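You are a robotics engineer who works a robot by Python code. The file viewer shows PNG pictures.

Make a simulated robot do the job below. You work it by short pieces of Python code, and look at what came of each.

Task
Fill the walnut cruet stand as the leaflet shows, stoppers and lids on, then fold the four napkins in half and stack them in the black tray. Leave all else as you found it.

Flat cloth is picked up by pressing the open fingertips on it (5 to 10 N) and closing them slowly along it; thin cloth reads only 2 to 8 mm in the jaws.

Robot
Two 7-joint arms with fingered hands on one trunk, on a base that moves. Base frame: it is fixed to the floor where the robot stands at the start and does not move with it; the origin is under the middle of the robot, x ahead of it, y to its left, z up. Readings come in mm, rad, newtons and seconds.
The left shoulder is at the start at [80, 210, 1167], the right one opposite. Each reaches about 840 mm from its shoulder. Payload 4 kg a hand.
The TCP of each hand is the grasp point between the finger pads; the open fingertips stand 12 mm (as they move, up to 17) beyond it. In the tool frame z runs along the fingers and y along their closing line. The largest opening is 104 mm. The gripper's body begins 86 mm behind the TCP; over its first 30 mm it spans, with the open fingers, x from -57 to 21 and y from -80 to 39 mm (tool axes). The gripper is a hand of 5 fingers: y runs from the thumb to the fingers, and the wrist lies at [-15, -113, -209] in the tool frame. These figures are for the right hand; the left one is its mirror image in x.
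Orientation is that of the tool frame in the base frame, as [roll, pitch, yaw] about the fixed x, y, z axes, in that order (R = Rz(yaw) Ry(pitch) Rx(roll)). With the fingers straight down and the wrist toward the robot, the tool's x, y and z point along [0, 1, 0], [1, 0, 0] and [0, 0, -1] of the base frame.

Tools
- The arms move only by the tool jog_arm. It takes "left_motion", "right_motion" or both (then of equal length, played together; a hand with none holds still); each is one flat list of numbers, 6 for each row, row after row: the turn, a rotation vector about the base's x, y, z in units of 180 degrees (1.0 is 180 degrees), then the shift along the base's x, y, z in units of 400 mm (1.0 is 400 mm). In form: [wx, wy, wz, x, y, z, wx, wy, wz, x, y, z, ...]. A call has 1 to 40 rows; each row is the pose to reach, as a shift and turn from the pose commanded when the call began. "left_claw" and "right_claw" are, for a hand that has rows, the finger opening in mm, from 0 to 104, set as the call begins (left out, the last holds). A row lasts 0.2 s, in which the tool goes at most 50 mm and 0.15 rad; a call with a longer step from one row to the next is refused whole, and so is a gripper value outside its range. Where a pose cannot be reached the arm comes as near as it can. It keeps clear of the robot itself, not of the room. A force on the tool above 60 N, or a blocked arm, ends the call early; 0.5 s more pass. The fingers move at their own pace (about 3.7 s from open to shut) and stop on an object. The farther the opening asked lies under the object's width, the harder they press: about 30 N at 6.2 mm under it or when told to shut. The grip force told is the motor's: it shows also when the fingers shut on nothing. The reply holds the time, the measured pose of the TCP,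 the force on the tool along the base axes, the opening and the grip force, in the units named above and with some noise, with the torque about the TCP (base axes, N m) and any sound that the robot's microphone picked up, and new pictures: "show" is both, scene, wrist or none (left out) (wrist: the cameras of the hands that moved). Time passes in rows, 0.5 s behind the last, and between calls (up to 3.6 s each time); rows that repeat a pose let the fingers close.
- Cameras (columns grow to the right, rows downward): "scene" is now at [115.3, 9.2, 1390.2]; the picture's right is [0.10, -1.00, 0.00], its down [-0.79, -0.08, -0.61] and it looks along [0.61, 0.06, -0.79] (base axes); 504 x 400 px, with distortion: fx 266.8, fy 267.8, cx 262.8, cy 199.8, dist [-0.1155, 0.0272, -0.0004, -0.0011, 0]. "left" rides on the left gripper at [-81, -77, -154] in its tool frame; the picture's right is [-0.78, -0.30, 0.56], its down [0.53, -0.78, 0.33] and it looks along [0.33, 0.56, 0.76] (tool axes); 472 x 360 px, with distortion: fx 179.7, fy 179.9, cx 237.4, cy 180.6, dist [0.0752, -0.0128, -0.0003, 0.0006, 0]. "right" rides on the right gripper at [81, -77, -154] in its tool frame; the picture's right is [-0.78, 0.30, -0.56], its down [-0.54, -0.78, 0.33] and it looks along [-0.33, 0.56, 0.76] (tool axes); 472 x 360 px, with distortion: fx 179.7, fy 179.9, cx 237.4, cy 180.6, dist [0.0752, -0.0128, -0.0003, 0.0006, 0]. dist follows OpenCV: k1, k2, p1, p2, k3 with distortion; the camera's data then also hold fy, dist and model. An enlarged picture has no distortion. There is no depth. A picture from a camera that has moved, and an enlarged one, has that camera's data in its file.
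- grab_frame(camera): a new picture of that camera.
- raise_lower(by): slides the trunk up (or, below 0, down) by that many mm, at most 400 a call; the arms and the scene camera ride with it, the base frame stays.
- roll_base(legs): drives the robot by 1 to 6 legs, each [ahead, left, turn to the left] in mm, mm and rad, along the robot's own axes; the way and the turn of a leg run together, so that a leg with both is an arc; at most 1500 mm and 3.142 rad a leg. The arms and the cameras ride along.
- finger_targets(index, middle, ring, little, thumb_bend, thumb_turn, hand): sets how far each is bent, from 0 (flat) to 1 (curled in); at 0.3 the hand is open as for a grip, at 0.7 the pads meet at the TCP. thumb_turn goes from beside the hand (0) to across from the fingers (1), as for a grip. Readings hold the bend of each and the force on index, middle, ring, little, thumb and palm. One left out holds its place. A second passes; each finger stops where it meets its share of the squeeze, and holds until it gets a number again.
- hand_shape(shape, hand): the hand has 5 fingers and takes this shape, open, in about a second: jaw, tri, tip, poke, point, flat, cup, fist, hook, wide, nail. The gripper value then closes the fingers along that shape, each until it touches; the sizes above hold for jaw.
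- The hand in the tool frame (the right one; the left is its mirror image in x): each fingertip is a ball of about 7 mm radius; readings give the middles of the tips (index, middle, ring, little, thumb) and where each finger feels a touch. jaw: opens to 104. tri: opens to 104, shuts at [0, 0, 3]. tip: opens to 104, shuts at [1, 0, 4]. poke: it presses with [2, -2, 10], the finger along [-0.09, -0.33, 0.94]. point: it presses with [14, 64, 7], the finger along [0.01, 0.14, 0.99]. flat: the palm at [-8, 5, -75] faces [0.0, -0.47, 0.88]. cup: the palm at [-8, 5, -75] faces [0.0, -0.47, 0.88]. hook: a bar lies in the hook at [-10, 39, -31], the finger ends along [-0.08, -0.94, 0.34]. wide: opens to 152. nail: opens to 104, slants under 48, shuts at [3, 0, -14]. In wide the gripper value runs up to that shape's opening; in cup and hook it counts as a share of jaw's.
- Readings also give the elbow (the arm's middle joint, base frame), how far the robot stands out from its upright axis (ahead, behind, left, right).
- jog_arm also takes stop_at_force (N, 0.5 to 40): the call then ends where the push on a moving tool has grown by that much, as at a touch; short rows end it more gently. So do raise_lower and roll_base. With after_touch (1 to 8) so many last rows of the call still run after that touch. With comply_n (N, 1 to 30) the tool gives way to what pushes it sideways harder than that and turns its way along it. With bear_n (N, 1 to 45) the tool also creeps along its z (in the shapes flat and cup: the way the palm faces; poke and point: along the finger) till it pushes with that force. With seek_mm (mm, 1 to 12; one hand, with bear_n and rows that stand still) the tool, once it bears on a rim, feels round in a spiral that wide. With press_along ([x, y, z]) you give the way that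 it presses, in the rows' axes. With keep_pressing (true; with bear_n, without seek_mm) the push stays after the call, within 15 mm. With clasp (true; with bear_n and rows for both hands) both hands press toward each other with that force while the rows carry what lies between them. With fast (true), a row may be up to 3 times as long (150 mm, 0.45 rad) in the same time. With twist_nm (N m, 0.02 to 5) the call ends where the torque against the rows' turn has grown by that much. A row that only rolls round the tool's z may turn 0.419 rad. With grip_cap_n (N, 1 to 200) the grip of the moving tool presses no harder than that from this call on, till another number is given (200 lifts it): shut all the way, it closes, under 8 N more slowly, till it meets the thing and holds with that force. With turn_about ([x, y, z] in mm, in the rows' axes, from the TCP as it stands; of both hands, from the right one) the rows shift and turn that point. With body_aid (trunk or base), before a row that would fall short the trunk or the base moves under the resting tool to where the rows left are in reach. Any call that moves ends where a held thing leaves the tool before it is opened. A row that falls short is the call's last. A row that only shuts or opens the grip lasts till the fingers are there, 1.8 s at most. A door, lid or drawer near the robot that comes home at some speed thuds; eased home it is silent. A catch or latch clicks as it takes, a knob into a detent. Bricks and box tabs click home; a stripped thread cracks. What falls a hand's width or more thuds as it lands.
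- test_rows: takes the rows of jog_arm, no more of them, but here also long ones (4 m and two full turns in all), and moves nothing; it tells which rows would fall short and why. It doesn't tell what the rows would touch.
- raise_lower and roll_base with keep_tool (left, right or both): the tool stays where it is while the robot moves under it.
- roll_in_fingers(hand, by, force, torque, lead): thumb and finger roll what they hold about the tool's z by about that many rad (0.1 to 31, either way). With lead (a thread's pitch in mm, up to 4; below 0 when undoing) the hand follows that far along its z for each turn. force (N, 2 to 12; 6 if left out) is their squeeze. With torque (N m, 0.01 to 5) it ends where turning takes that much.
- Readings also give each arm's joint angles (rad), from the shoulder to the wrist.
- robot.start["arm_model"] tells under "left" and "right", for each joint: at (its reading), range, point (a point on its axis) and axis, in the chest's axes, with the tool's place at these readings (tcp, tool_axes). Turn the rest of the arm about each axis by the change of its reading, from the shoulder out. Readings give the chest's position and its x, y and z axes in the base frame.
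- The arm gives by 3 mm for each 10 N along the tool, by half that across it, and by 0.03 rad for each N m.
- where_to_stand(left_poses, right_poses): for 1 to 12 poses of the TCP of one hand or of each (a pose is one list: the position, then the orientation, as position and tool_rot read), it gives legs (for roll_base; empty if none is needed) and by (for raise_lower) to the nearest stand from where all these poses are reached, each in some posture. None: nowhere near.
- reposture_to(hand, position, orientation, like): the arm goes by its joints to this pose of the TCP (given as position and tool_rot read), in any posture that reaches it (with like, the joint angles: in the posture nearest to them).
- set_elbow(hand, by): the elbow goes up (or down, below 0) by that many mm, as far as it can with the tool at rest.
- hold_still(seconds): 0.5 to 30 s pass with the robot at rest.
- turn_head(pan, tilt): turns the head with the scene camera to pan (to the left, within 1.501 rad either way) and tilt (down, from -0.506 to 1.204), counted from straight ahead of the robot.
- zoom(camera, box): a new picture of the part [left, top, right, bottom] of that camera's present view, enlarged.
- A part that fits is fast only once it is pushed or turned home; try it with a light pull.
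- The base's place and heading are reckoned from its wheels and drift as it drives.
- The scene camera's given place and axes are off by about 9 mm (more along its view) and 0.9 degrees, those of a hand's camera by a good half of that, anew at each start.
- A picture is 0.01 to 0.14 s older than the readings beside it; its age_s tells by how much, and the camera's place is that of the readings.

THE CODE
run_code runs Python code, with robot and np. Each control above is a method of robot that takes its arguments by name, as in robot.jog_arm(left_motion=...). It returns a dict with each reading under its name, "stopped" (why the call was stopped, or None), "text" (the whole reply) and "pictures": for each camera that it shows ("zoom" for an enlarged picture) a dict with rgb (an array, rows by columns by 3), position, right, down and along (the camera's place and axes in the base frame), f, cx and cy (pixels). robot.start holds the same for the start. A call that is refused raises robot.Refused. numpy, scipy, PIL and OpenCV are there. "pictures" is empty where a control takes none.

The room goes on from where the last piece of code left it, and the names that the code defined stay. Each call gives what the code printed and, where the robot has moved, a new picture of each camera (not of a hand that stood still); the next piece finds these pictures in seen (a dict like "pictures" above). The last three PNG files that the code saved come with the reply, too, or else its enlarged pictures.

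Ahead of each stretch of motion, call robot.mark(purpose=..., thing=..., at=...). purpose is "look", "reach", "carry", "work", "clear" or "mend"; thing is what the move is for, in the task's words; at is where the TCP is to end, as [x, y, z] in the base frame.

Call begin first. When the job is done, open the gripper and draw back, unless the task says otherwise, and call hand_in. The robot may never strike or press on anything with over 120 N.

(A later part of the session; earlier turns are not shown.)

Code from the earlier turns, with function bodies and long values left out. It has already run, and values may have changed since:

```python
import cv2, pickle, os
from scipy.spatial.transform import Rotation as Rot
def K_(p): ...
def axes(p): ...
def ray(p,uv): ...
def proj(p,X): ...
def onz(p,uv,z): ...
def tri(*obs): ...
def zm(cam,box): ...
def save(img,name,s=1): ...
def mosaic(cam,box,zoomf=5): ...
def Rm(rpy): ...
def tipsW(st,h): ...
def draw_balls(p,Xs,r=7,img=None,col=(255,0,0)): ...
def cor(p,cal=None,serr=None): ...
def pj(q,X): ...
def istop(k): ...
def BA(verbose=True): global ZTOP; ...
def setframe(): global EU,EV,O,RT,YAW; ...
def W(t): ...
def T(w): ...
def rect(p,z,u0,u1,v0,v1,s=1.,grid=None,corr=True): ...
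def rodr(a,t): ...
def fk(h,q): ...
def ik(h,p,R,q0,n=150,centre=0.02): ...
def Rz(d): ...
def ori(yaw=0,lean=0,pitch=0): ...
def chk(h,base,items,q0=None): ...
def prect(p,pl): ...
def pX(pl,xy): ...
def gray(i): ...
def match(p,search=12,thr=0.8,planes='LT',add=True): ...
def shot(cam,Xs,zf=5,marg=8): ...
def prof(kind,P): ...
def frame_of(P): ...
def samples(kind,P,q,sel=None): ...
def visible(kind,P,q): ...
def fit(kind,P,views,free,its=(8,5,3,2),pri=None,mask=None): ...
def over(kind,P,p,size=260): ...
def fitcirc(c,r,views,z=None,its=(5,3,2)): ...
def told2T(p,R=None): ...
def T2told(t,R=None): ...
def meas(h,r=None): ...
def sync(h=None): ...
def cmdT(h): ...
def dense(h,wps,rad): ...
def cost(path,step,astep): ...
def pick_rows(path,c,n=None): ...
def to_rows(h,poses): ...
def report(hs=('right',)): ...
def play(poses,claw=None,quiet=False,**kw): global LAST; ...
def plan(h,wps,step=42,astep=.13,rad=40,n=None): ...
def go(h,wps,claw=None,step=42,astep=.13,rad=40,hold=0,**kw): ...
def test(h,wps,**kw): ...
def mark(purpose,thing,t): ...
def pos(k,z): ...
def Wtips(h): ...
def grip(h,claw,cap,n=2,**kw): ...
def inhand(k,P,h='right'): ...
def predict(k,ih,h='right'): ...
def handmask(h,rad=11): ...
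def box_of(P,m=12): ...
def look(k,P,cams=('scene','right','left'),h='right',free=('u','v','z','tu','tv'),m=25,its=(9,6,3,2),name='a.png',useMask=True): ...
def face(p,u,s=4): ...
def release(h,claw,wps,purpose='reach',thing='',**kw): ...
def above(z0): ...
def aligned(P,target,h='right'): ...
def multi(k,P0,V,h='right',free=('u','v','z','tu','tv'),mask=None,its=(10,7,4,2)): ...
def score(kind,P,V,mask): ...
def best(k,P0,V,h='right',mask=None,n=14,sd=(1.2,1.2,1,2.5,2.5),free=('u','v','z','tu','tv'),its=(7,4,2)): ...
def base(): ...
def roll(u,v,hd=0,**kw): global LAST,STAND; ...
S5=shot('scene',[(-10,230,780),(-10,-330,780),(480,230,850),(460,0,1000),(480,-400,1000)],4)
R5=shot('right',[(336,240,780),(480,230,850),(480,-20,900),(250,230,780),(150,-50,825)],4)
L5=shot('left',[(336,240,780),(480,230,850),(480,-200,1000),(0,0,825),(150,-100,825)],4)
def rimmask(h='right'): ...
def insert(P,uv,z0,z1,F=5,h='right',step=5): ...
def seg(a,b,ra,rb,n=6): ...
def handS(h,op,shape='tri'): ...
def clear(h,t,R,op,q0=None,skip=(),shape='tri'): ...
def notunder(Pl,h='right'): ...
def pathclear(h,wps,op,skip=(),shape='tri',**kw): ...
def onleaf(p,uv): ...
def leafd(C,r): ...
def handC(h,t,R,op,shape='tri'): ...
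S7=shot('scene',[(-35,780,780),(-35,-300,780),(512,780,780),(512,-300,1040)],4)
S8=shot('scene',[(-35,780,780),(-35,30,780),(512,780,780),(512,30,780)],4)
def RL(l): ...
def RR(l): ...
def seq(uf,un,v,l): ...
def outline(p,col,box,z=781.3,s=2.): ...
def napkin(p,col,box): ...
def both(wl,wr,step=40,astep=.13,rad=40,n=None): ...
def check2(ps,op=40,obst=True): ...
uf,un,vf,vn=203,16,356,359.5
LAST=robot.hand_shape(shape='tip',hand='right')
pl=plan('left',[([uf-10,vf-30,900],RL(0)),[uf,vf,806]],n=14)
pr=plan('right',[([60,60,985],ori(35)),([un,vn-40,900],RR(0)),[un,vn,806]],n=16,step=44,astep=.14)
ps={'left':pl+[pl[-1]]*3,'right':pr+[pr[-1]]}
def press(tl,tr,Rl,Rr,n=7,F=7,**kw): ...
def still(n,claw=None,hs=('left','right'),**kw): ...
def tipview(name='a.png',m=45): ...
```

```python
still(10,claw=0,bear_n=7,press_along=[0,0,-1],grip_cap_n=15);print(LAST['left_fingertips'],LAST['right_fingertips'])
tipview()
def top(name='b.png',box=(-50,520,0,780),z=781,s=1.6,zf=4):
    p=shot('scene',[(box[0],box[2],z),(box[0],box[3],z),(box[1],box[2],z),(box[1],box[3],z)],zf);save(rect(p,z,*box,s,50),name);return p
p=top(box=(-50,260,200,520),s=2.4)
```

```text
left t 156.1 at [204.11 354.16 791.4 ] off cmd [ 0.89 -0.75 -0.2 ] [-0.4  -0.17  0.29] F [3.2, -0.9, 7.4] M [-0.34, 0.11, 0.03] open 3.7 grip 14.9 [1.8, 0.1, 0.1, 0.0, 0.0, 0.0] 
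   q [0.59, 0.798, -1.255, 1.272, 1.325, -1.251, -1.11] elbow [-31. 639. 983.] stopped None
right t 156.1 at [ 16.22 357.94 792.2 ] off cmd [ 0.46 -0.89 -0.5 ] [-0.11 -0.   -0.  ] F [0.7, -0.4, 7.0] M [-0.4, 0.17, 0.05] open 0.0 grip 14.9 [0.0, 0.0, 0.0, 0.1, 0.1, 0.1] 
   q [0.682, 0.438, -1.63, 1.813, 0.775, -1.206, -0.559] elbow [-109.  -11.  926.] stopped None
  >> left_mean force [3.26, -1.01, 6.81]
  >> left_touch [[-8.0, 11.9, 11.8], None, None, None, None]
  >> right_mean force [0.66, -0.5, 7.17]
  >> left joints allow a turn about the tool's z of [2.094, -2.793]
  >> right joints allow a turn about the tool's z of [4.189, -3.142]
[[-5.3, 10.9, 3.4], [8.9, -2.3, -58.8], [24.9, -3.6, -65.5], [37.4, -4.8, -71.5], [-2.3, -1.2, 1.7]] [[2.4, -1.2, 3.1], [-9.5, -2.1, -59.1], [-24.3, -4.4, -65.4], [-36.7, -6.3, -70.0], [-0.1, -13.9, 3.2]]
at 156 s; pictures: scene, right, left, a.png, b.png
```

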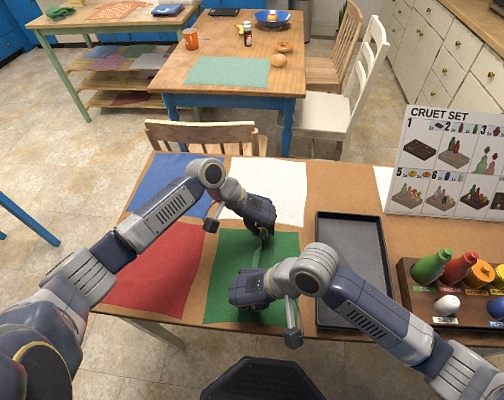

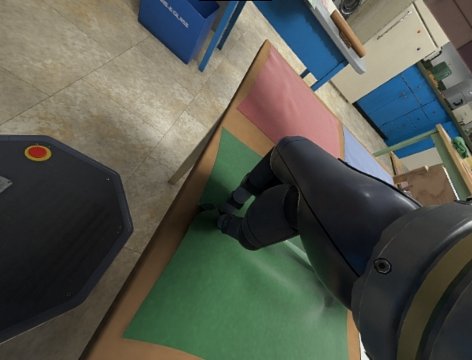

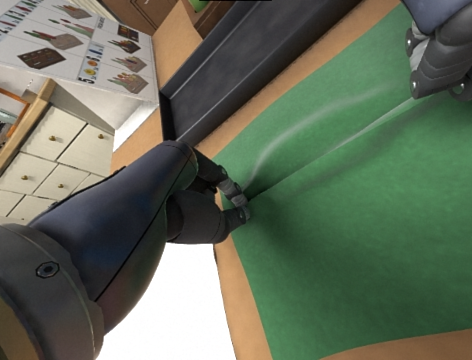

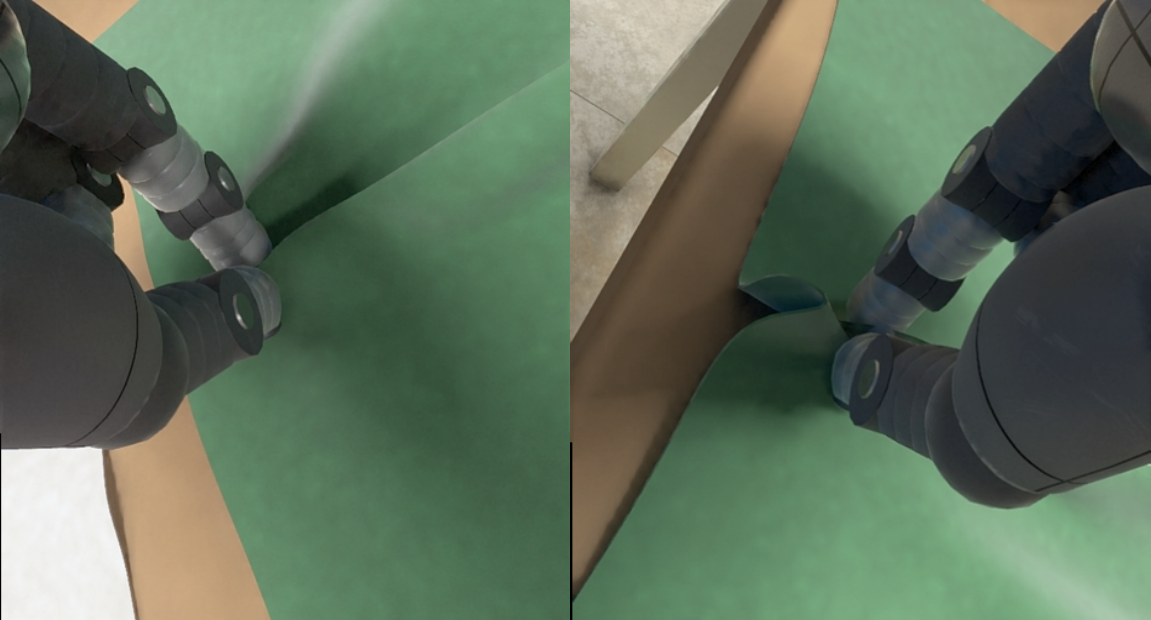

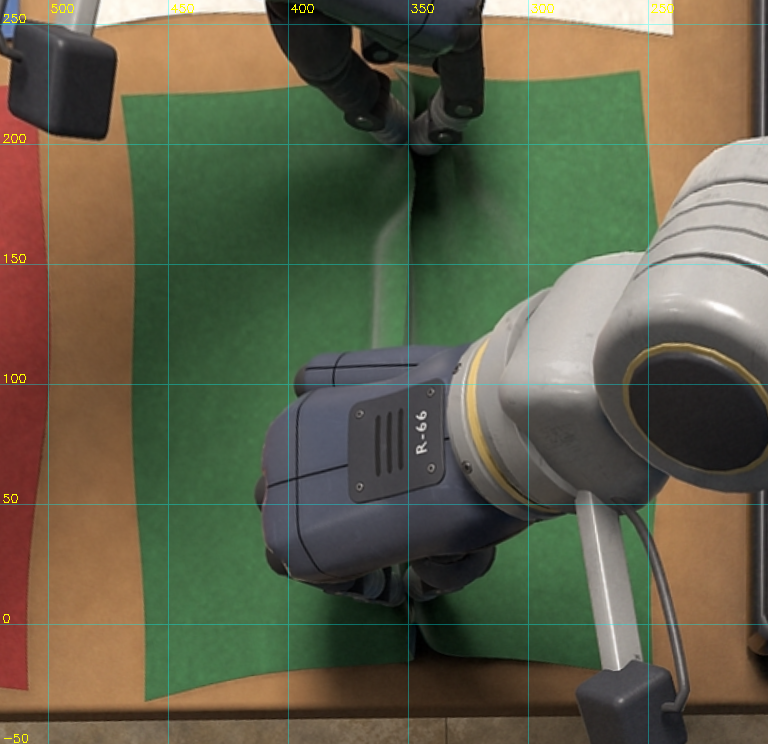

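```python
a,b=cmdT('left')[0],cmdT('right')[0]
mark('work','green napkin',[a[0],a[1],935])
zs=[797,805,815,828,843,860,878,896,912,925,933,937]
play({'left':[(np.r_[a[:2],z],RL(0)) for z in zs],'right':[(np.r_[b[:2],z],RR(0)) for z in zs]});print(LAST['left_fingertips'],LAST['right_fingertips'])
def hangviews(v,z0=790,z1=950,u0=-30,u1=250,dv=50):
    out=[]
    for c,n in(('left','a'),('right','b'),('scene','c')):
        p=shot(c,[(u,v+d,z) for u in(u0,u1) for d in(-dv,dv) for z in(z0,z1)],3 if c!='scene' else 4,4);out.append(p)
        im=(255*(p['rgb']/255.)**.75).astype(np.uint8);save(im,n+'.png',min(1,1000/max(im.shape)))
    return out
HV=hangviews(352)
```

```text
left t 159.0 at [203.14 356.24 933.2 ] off cmd [-0.97  2.09 -3.8 ] [ 0.49  0.23 -0.27] F [0.7, 0.6, -1.6] M [-0.2, 0.15, -0.08] open 3.5 grip 14.8 [0.0, 0.1, 0.0, 0.1, 0.0, 0.0] 
   q [0.564, 1.035, -1.117, 1.477, 1.443, -1.482, -0.833] elbow [  10.  656. 1036.] stopped None
right t 159.0 at [ 16.66 359.39 934.9 ] off cmd [ 0.44  1.45 -2.1 ] [0.09 0.   0.22] F [-2.0, 2.3, 0.3] M [-0.36, -0.26, -0.19] open 0.0 grip 15.3 [0.0, 0.0, 0.1, 0.0, 0.0, 0.0] 
   q [0.328, 0.742, -1.211, 2.039, 0.998, -1.513, -0.208] elbow [-15.   5. 971.] stopped None
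  >> left joints allow a turn about the tool's z of [2.269, -3.491]
  >> right joints allow a turn about the tool's z of [1.222, -3.316]
[[-5.3, 10.9, 3.4], [8.9, -2.3, -58.8], [24.9, -3.6, -65.5], [37.4, -4.8, -71.5], [-2.1, 0.0, 2.1]] [[2.4, -1.2, 3.1], [-9.5, -2.1, -59.1], [-24.3, -4.4, -65.4], [-36.7, -6.3, -70.0], [-0.7, -14.2, 3.1]]
at 160 s; pictures: scene, right, left, a.png, b.png, c.png
```

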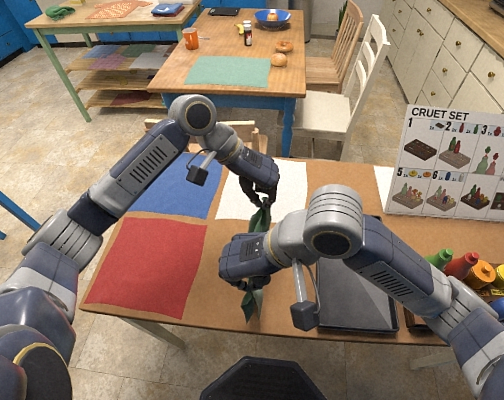

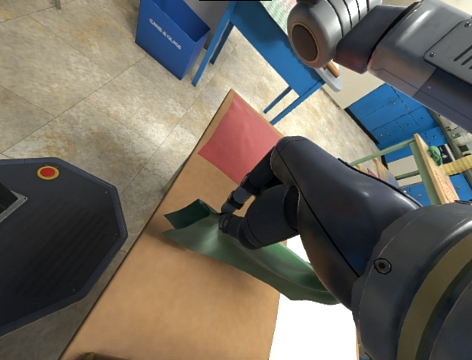

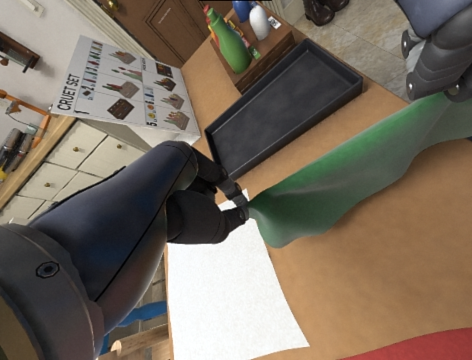

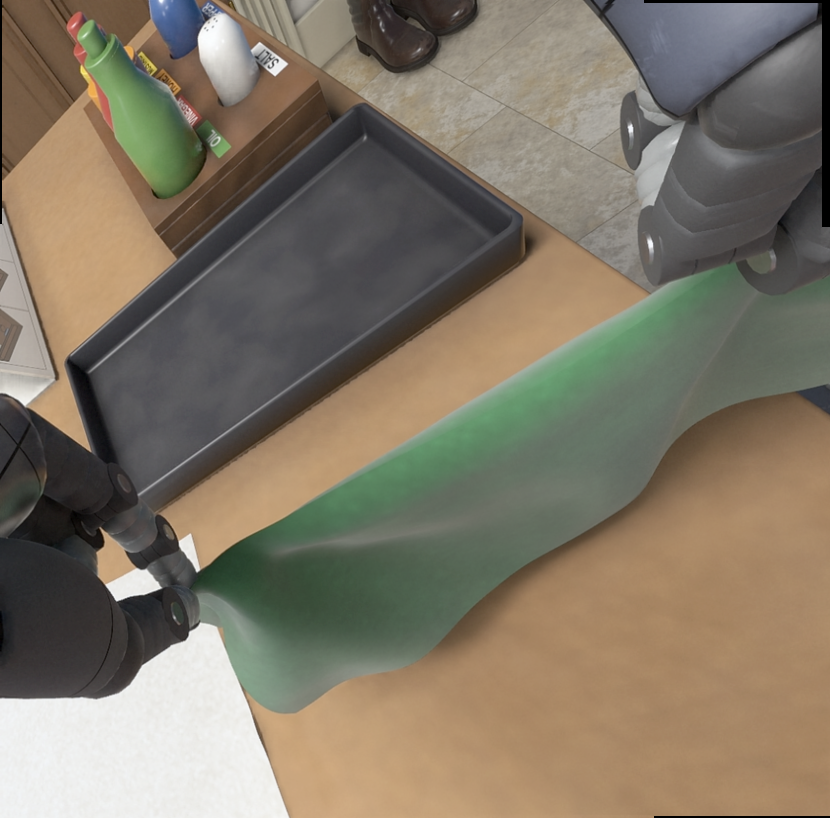

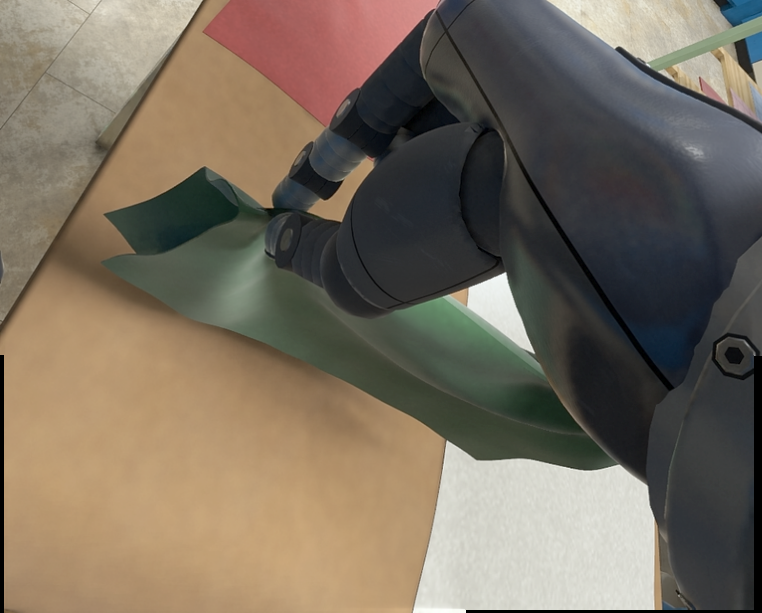

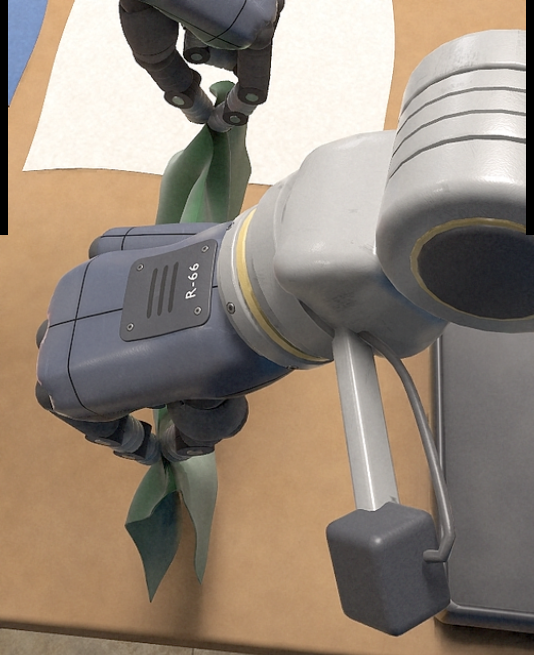

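```python
for nm,a,b in(('left layer near',(104,214),(151,602)),('right layer near',(101,262),(202,585)),('apex near',(205,168),(127,523))):
    X,e=tri((cor(HV[1]),a),(cor(HV[2]),b));print(nm,T(X),e)
def onv(p,uv,v):
    o,d=ray(cor(p),uv);o=T(o);d=d@RT;return o+d*(v-o[1])/d[1]
for uv in((290,712),(415,662),(510,575),(645,490),(740,402)): print('left edge',onv(HV[0],uv,358),onv(HV[0],uv,372))
for uv in((210,325),(350,382),(478,460),(590,469)): print('right edge',onv(HV[1],uv,348),onv(HV[1],uv,335))
save(np.hstack([rect(S7,805.5,-30,310,10,230,2.5,20),rect(S7,784,-30,310,10,230,2.5,20)]),'a.png')
X,e=tri((cor(L5),(604,396)),(cor(R5),(530,627)),(cor(S5),(395,447)));print('floor corner',T(X),e)
```

```text
left layer near [-24.87 357.64 812.36] [0.5, 0.5]
right layer near [-18.93 331.72 836.75] [1.0, 1.0]
apex near [-10.44 366.35 897.64] [0.0, 0.0]
left edge [259.66 358.   693.98] [233.82 372.   769.86]
left edge [170.52 358.   662.76] [161.94 372.   744.69]
left edge [ 97.02 358.   767.8 ] [102.68 372.   829.38]
left edge [ 36.66 358.   796.66] [ 54.01 372.   852.65]
left edge [ 11.88 358.   844.33] [ 34.03 372.   891.09]
right edge [ 76.79 348.   740.06] [ 52.21 335.   804.14]
right edge [172.32 348.   769.59] [130.15 335.   828.23]
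right edge [352.19 348.   722.03] [276.89 335.   789.43]
right edge [314.98 348.   846.36] [246.53 335.   890.86]
floor corner [277.1   37.42 790.46] [1.4, 1.3, 2.7]
at 160 s; pictures: a.png
```

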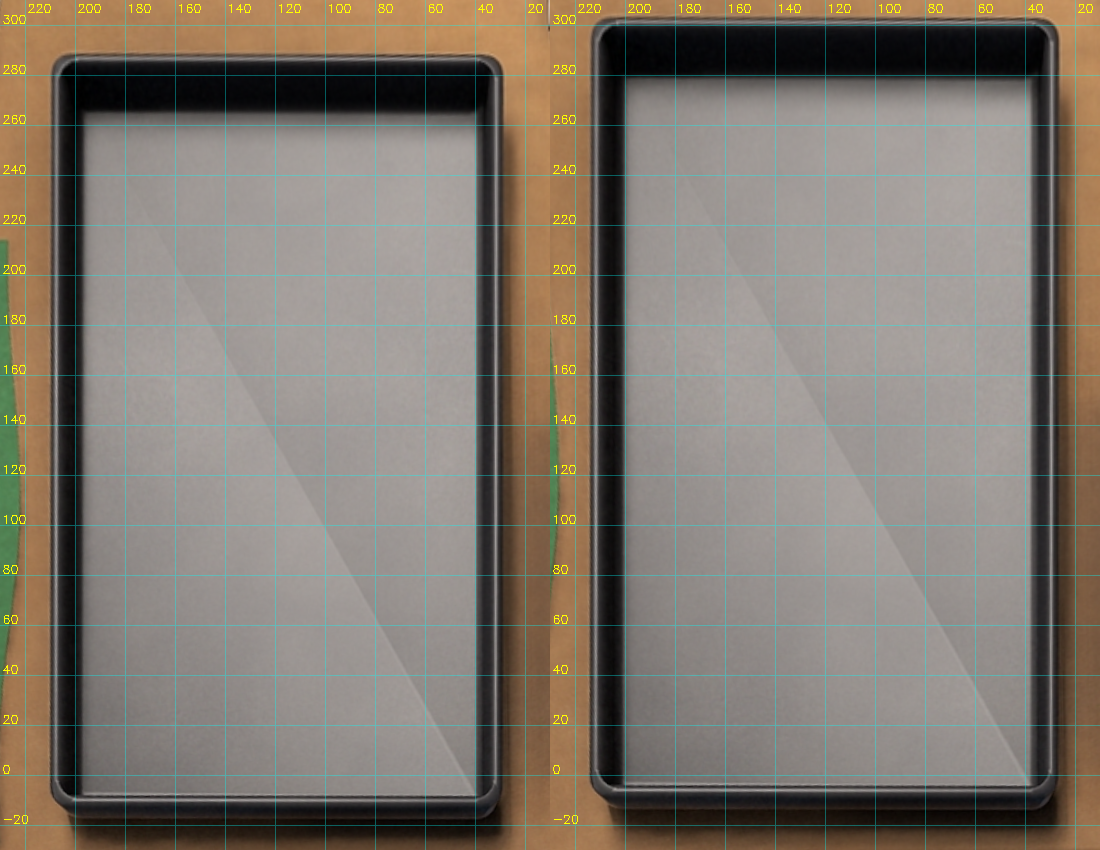

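```python
sync()
def pinchoff(h):
    t=np.array(LAST[h+'_fingertips']);return meas(h)[1]@((t[0]+t[4])/2)
OFF={h:pinchoff(h) for h in('left','right')};print(OFF)
PU={h:meas(h)[0][0]+OFF[h][0]+37.5 for h in OFF};print(PU)
RH={'left':RL(0),'right':RR(0)}
def pp(h,v,z,du=0): return (np.array([PU[h]+du,v,z])-OFF[h],RH[h])
def smooth(h,wps,n,rad=40):
    "rows with a gentle start and stop"
    path=dense(h,wps,rad);c=cost(path,1,1e-3*3);s=np.r_[0,np.cumsum(c)];out=[]
    w=np.minimum(1,np.minimum(np.arange(n)+.7,n-np.arange(n)-.4)/3.5)
    for x in np.cumsum(w)/w.sum()*s[-1]:
        i=min(max(np.searchsorted(s,x)-1,0),len(c)-1);f=np.clip((x-s[i])/max(c[i],1e-9),0,1);a,b=path[i],path[i+1]
        out.append((a[0]+f*(b[0]-a[0]),Rot.from_rotvec(Rot.from_matrix(b[1]@a[1].T).as_rotvec()*f).as_matrix()@a[1]))
    out[-1]=path[-1];return out
ps={h:smooth(h,[pp(h,240,944,-8),pp(h,56,944),pp(h,54,914)],15,rad=25) for h in OFF}
check2(ps,op=4)
mark('carry','green napkin',pp('left',156,797)[0])
play(ps)
HV=hangviews(55,z0=780,z1=930,u0=-10,u1=290)
```

```text
{'left': array([-3.74, -5.41, -2.78]), 'right': array([-0.82, -7.7 , -3.11])}
{'left': np.float64(236.90421442062538), 'right': np.float64(53.3383364876345)}
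hand-hand [61, 61, 61, 61, 61, 61, 61, 61, 61, 61, 61, 61, 61, 61, 61] 
room {'gb': 70, 'rb': 90, 'oj': 155, 'yj': 195, 'pep': 160, 'salt': 102, 'leaf': 103}
every row is in reach

left t 167.9 at [240.84  59.93 916.1 ] off cmd [ 0.2   0.53 -0.68] [ 0.09 -0.29  0.3 ] F [0.3, -0.4, -0.3] M [0.07, -0.08, -0.08] open 3.5 grip 15.1 [0.0, 0.1, 0.0, 0.1, 0.0, 0.0] 
   q [-0.372, 1.285, -1.044, 0.609, 1.405, -1.117, -0.768] elbow [  77.  418. 1103.] stopped None
right t 167.9 at [ 53.59  61.48 917.5 ] off cmd [-0.57 -0.22  0.39] [-0.2  0.4 -0.3] F [0.6, 0.9, 2.2] M [-0.25, 0.06, 0.24] open 0.0 grip 14.5 [0.1, 0.0, 0.1, 0.1, 0.1, 0.0] 
   q [1.456, 0.862, -1.349, 1.953, 1.562, -1.738, -1.101] elbow [-189. -140.  999.] stopped None
  >> left joints allow a turn about the tool's z of [0.349, -2.094]
  >> right joints allow a turn about the tool's z of [0.873, -2.618]
at 169 s; pictures: scene, right, left, a.png, b.png, c.png
```

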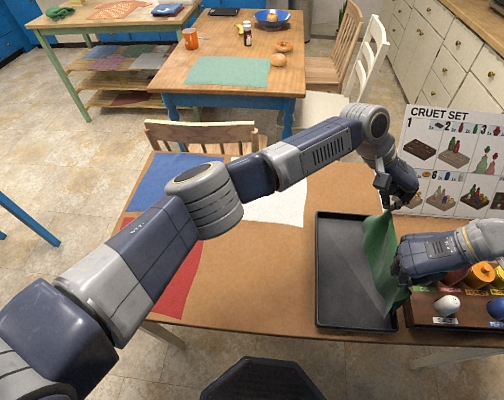

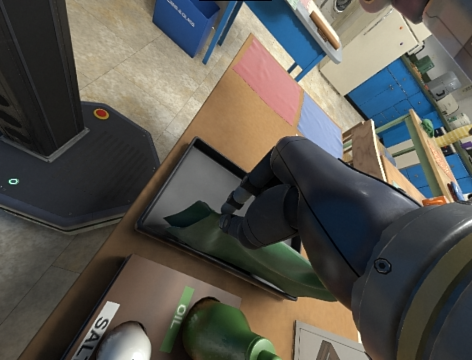

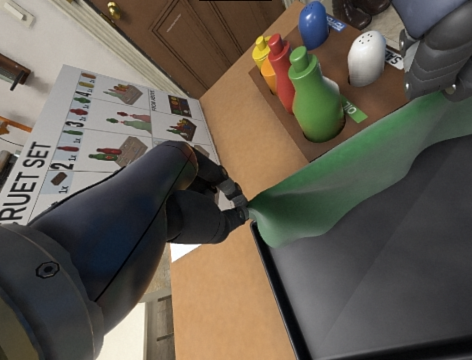

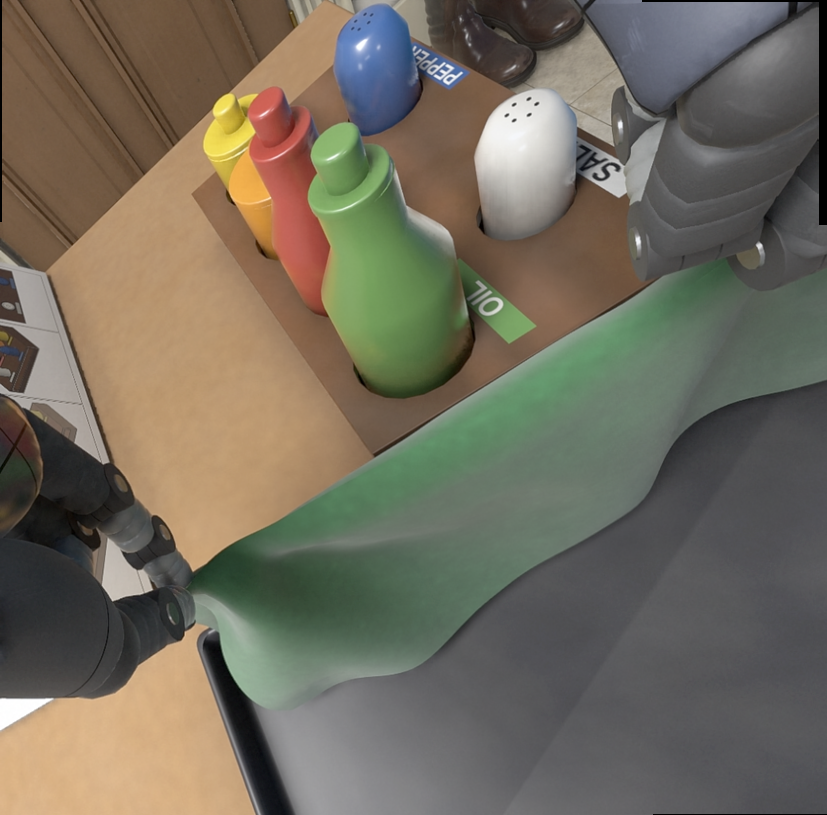

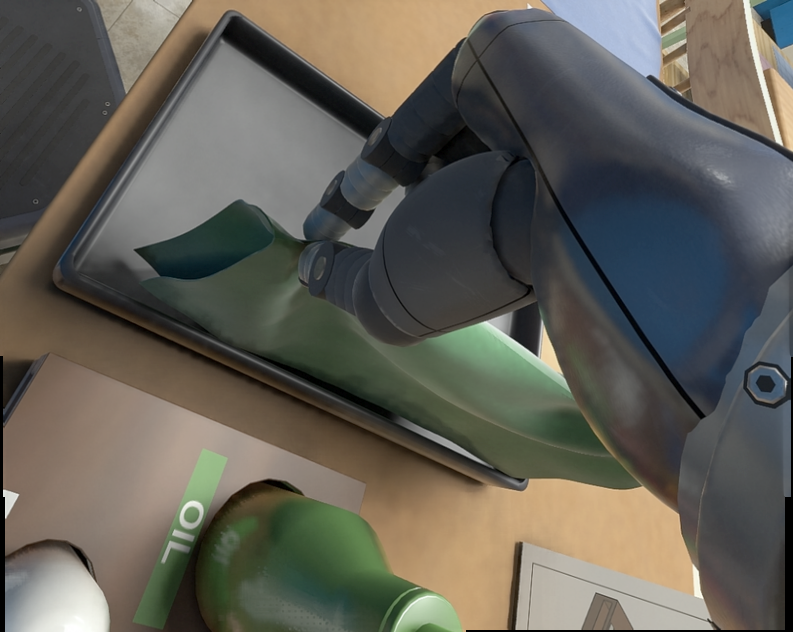

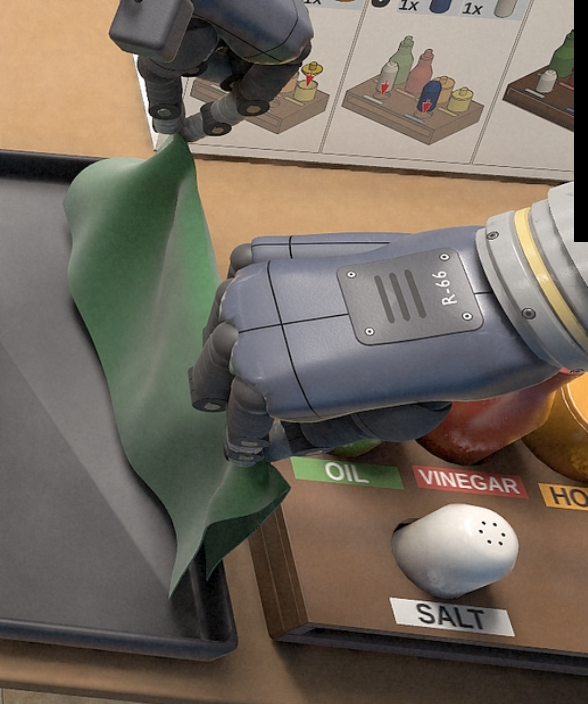

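```python
def curve3d(pa,A,pb,B):
    B=np.array(B,float);Bd=np.vstack([np.linspace(a,b,30) for a,b in zip(B[:-1],B[1:])]);qa,qb=cor(pa),cor(pb)
    for a in A:
        r=[tri((qa,a),(qb,b)) for b in Bd[::2]];e=np.array([x[1][0] for x in r]);i=e.argmin();print(a,T(r[i][0]),e[i])
curve3d(HV[0],[(240,690),(275,708),(320,690),(370,676),(415,667),(460,622),(510,578),(580,542),(640,500),(675,442),(740,402),(827,380)],HV[2],[(105,157),(75,175),(64,205),(73,235),(68,275),(80,310),(105,365),(110,420),(140,478),(170,515),(176,560),(168,600)])
for nm,a,b in(('left layer near',(134,250),(168,600)),('right layer near',(142,282),(208,581))):
    X,e=tri((cor(HV[1]),a),(cor(HV[2]),b));print(nm,T(X),e)
```

```text
(240, 690) [259.65  74.38 836.61] 0.1
(275, 708) [249.76  86.26 830.32] 0.0
(320, 690) [202.47 105.48 921.44] 0.1
(370, 676) [208.48  88.75 819.15] 0.1
(415, 667) [190.4   92.98 819.56] 0.1
(460, 622) [166.45  80.89 801.69] 0.1
(510, 578) [140.04  73.47 801.8 ] 0.2
(580, 542) [109.26  70.7  791.23] 0.2
(640, 500) [ 86.19  69.17 803.81] 0.0
(675, 442) [ 61.94  54.04 799.27] 0.0
(740, 402) [ 26.34  44.34 774.66] 0.0
(827, 380) [ 42.79  73.11 848.65] 0.1
left layer near [ 12.37  56.31 794.68] [0.7, 0.7]
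right layer near [ 20.15  40.72 811.13] [1.2, 1.2]
at 169 s; pictures: none, as the robot has not moved
```

```python
ps={h:smooth(h,[pp(h,48,926),pp(h,22,927),pp(h,21,907),pp(h,34,895),pp(h,64,874),pp(h,105,845),pp(h,143,815),pp(h,165,799)],24,rad=14) for h in OFF}
check2(ps,op=4)
mark('carry','green napkin',pp('left',165,799)[0])
play(ps)
def trayviews():
    out=[]
    for c,n in(('left','a'),('right','b'),('scene','c')):
        p=shot(c,[(u,v,z) for u in(-15,290) for v in(25,215) for z in(780,830)],3 if c!='scene' else 5,4);out.append(p)
        im=(255*(p['rgb']/255.)**.75).astype(np.uint8);save(im,n+'.png',min(1,950/max(im.shape)))
    return out
TV=trayviews()
```

```text
hand-hand [61, 61, 61, 61, 61, 61, 61, 61, 61, 61, 61, 61, 61, 61, 61, 61, 61, 61, 61, 61, 61, 61, 61, 61] 
room {'gb': 48, 'rb': 94, 'oj': 160, 'yj': 210, 'pep': 145, 'salt': 72, 'leaf': 87}
every row is in reach

left t 175.2 at [240.77 169.92 801.7 ] off cmd [ 0.13 -0.49 -0.08] [-0.02 -0.23  0.24] F [0.0, 0.2, 1.0] M [0.1, -0.06, 0.11] open 3.4 grip 14.7 [0.0, 0.0, 0.0, 0.0, 0.0, 0.0] 
   q [-0.059, 1.0, -1.126, 0.834, 1.372, -1.038, -0.937] elbow [  53.  509. 1028.] stopped None
right t 175.2 at [ 53.73 172.75 802.7 ] off cmd [-0.43  0.05  0.59] [ 0.02 -0.   -0.18] F [0.5, 0.2, 1.5] M [-0.02, -0.01, -0.14] open 0.0 grip 15.1 [0.1, 0.0, 0.0, 0.1, 0.0, 0.1] 
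   q [1.408, 0.623, -1.775, 1.883, 1.176, -1.386, -1.073] elbow [-186.  -94.  956.] stopped None
  >> left joints allow a turn about the tool's z of [0.524, -2.618]
  >> right joints allow a turn about the tool's z of [2.618, -3.142]
at 175 s; pictures: scene, right, left, a.png, b.png, c.png
```

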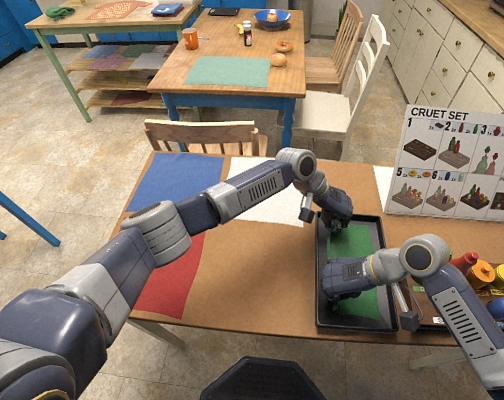

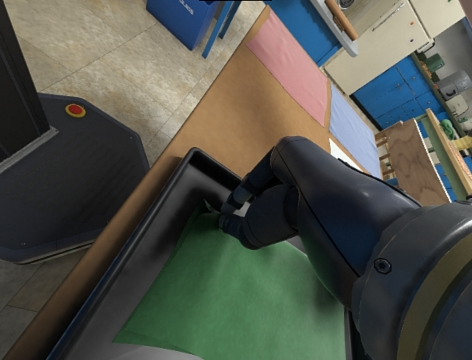

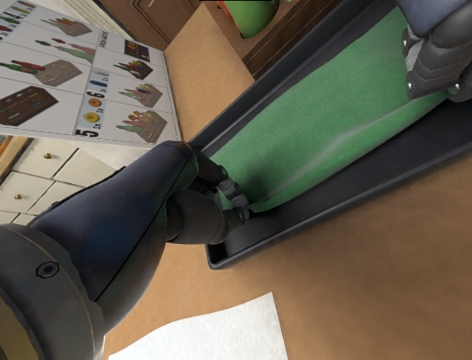

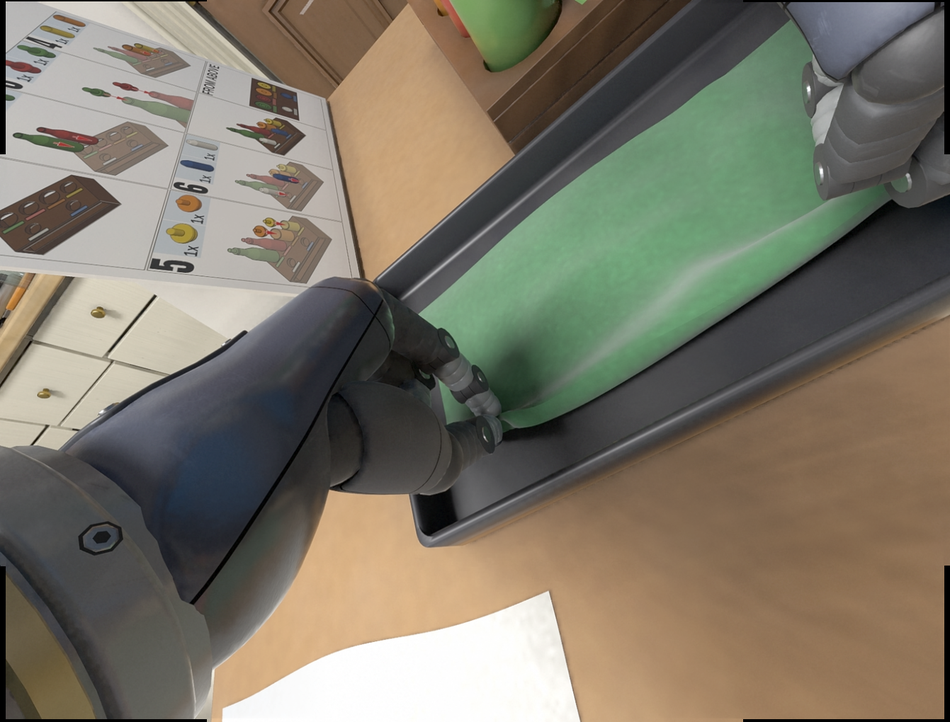

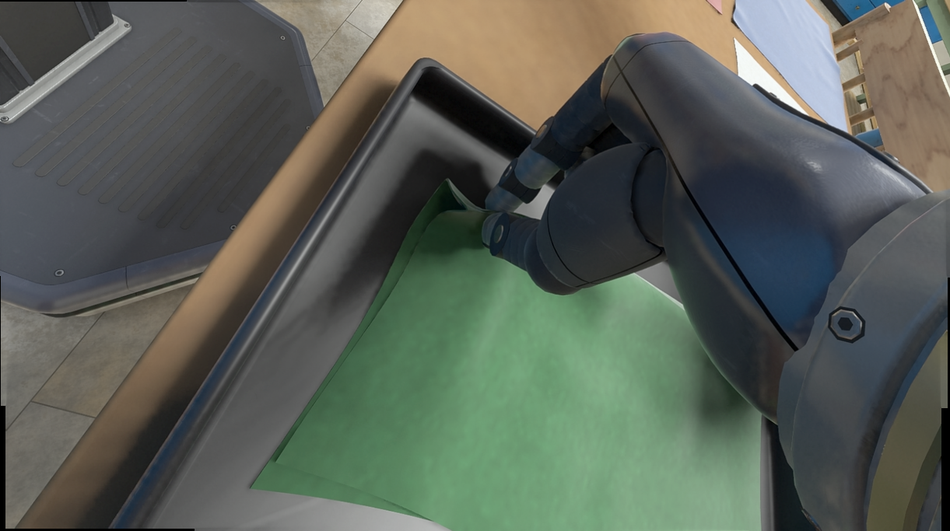

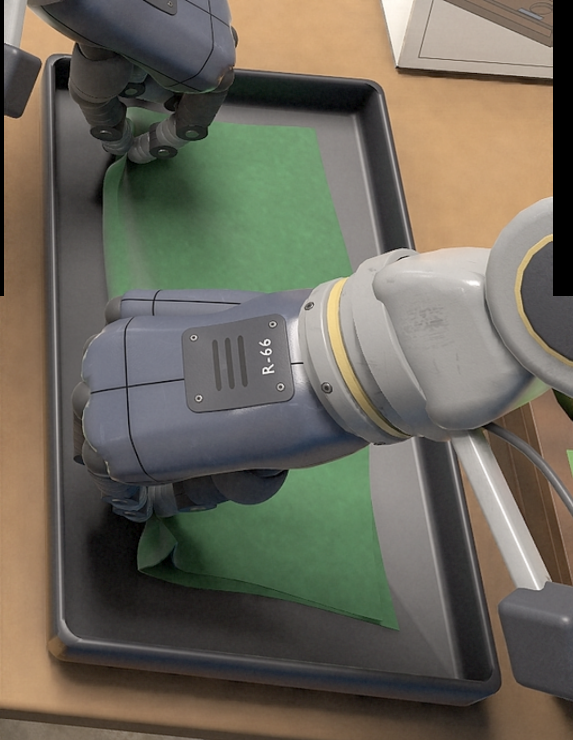

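```python
a,b=cmdT('left'),cmdT('right')
mark('clear','green napkin',a[0]+[0,0,60])
play({h:[(cmdT(h)[0]+[0,0,z],RH[h]) for z in(0,0,0,2,8,18,32,48,60)] for h in OFF},claw=24)
TV=trayviews()
```

```text
left t 178.1 at [240.85 170.41 861.5 ] off cmd [ 0.21  0.   -0.28] [ 0.02 -0.29  0.3 ] F [-0.3, -0.5, -2.0] M [-0.06, 0.0, 0.04] open 25.8 grip 0.1 [0.1, 0.0, 0.1, 0.0, 0.0, 0.0] 
   q [-0.021, 1.072, -1.103, 0.958, 1.349, -1.143, -0.817] elbow [  64.  518. 1045.] stopped None
right t 178.1 at [ 53.27 173.03 863.2 ] off cmd [-0.89  0.33  1.09] [ 0.02 -0.11 -0.18] F [-0.8, 1.4, 1.2] M [-0.34, -0.04, -0.15] open 24.0 grip 0.1 [0.1, 0.0, 0.0, 0.0, 0.0, 0.0] 
   q [1.293, 0.691, -1.592, 2.004, 1.26, -1.503, -0.922] elbow [-163. -105.  966.] stopped None
  >> left joints allow a turn about the tool's z of [0.698, -2.793]
  >> right joints allow a turn about the tool's z of [2.269, -3.142]
at 178 s; pictures: scene, right, left, a.png, b.png, c.png
```

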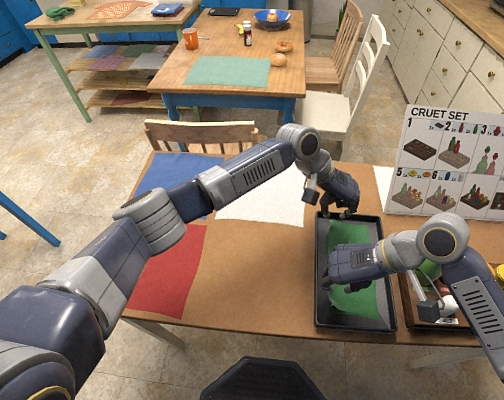

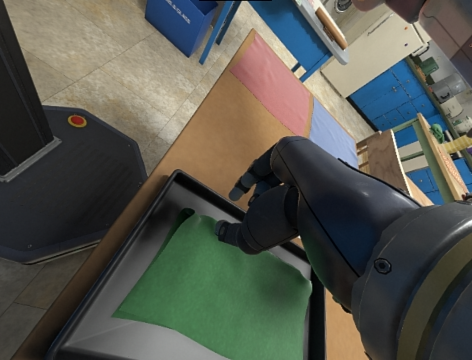

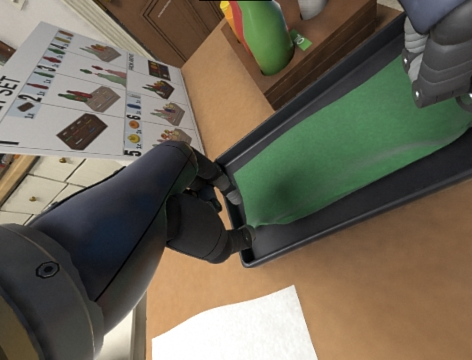

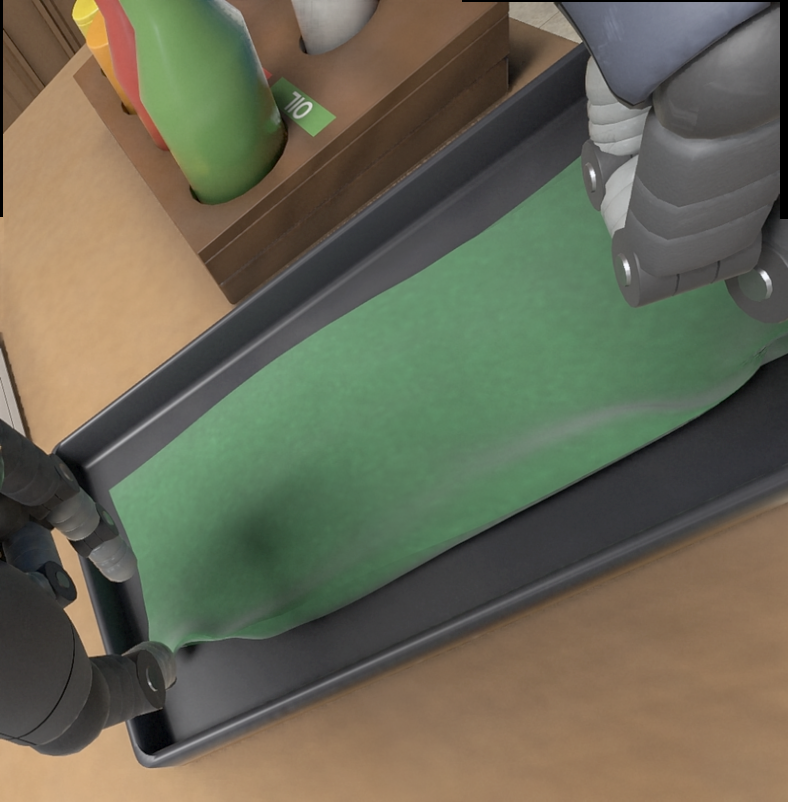

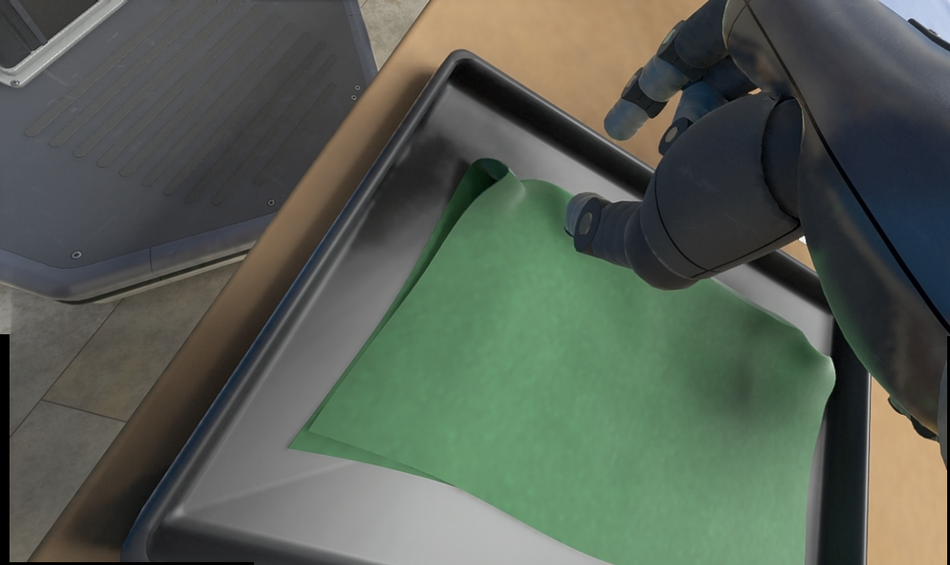

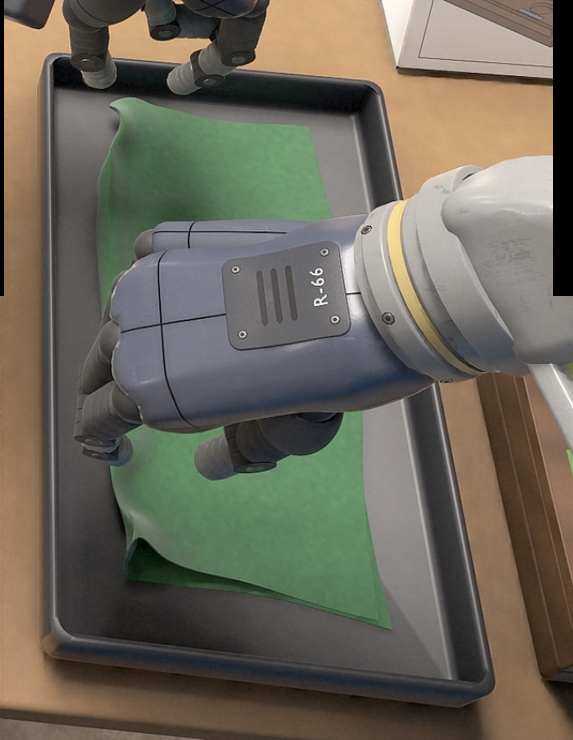

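```python
napkin(S8,'red',(-45,236,495,775))
sync()
uf,un,vf,vn=202,14,629,632.5
ps=both([[uf+5,vf-60,872],[uf,vf,845],[uf,vf,800]],[[un+5,vn-60,872],[un,vn,845],[un,vn,800]],rad=30)
for h in ps: ps[h]=[(t,RH[h]) for t,R in ps[h]];ps[h]+=[ps[h][-1]]
check2(ps)
```

```text
red corners [225.5 751.5 224.5 506.  -24.  756.5  69.  549.5] area 51917.5
  u -7 v 654.5 755.0 mid 704.75
  u 37 v 582.0 753.5 mid 667.75
  u 82 v 536.5 753.5 mid 645.0
  u 126 v 499.5 750.5 mid 625.0
  u 170 v 502.5 748.0 mid 625.25
  u 214 v 504.5 752.0 mid 628.25
  mid line 640.875 -3.0 232.0
hand-hand [61, 61, 61, 61, 61, 61, 61, 62, 62, 62, 62, 62, 62, 62, 62, 62] 
room {'gb': 56, 'rb': 88, 'oj': 136, 'yj': 177, 'pep': 115, 'salt': 68, 'leaf': 167}
every row is in reach
at 178 s; pictures: scene
```

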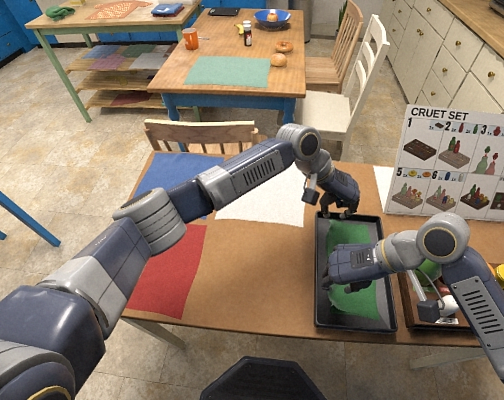

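```python
uf,un,vf,vn=202,14,627.5,632
ps=both([[uf+5,vf-60,872],[uf,vf,845],[uf,vf,799]],[[un+5,vn-60,872],[un,vn,845],[un,vn,799]],rad=30)
for h in ps: ps[h]=[(t,RH[h]) for t,R in ps[h]];ps[h]+=[ps[h][-1]]
mark('reach','red napkin',[uf,vf,792])
play(ps,claw=40)
p=top('a.png',box=(-30,310,10,230),z=786,s=3,zf=5);save(p['rgb'],'b.png')
```

```text
left t 182.1 at [201.83 627.39 799.7 ] off cmd [-0.17 -0.11  0.7 ] [-0.09  0.29 -0.16] F [0.0, 0.2, -1.4] M [-0.19, -0.07, 0.1] open 39.8 grip 0.0 [0.0, 0.1, 0.0, 0.0, 0.0, 0.0] 
   q [1.002, 0.932, -1.145, 0.993, 1.461, -1.616, -1.707] elbow [ -84.  714. 1011.] stopped None
right t 182.1 at [ 15.28 631.35 798.4 ] off cmd [ 1.28 -0.65 -0.6 ] [0.09 0.17 0.11] F [-0.7, -0.2, 1.7] M [0.07, -0.22, -0.19] open 39.2 grip 0.1 [0.0, 0.1, 0.1, 0.1, 0.1, 0.0] 
   q [-0.649, 0.955, -1.119, 0.916, 0.93, -0.859, -0.168] elbow [   6.  216. 1016.] stopped None
  >> left joints allow a turn about the tool's z of [1.571, -1.745]
  >> right joints allow a turn about the tool's z of [1.396, -0.698]
at 182 s; pictures: scene, right, left, a.png, b.png
```

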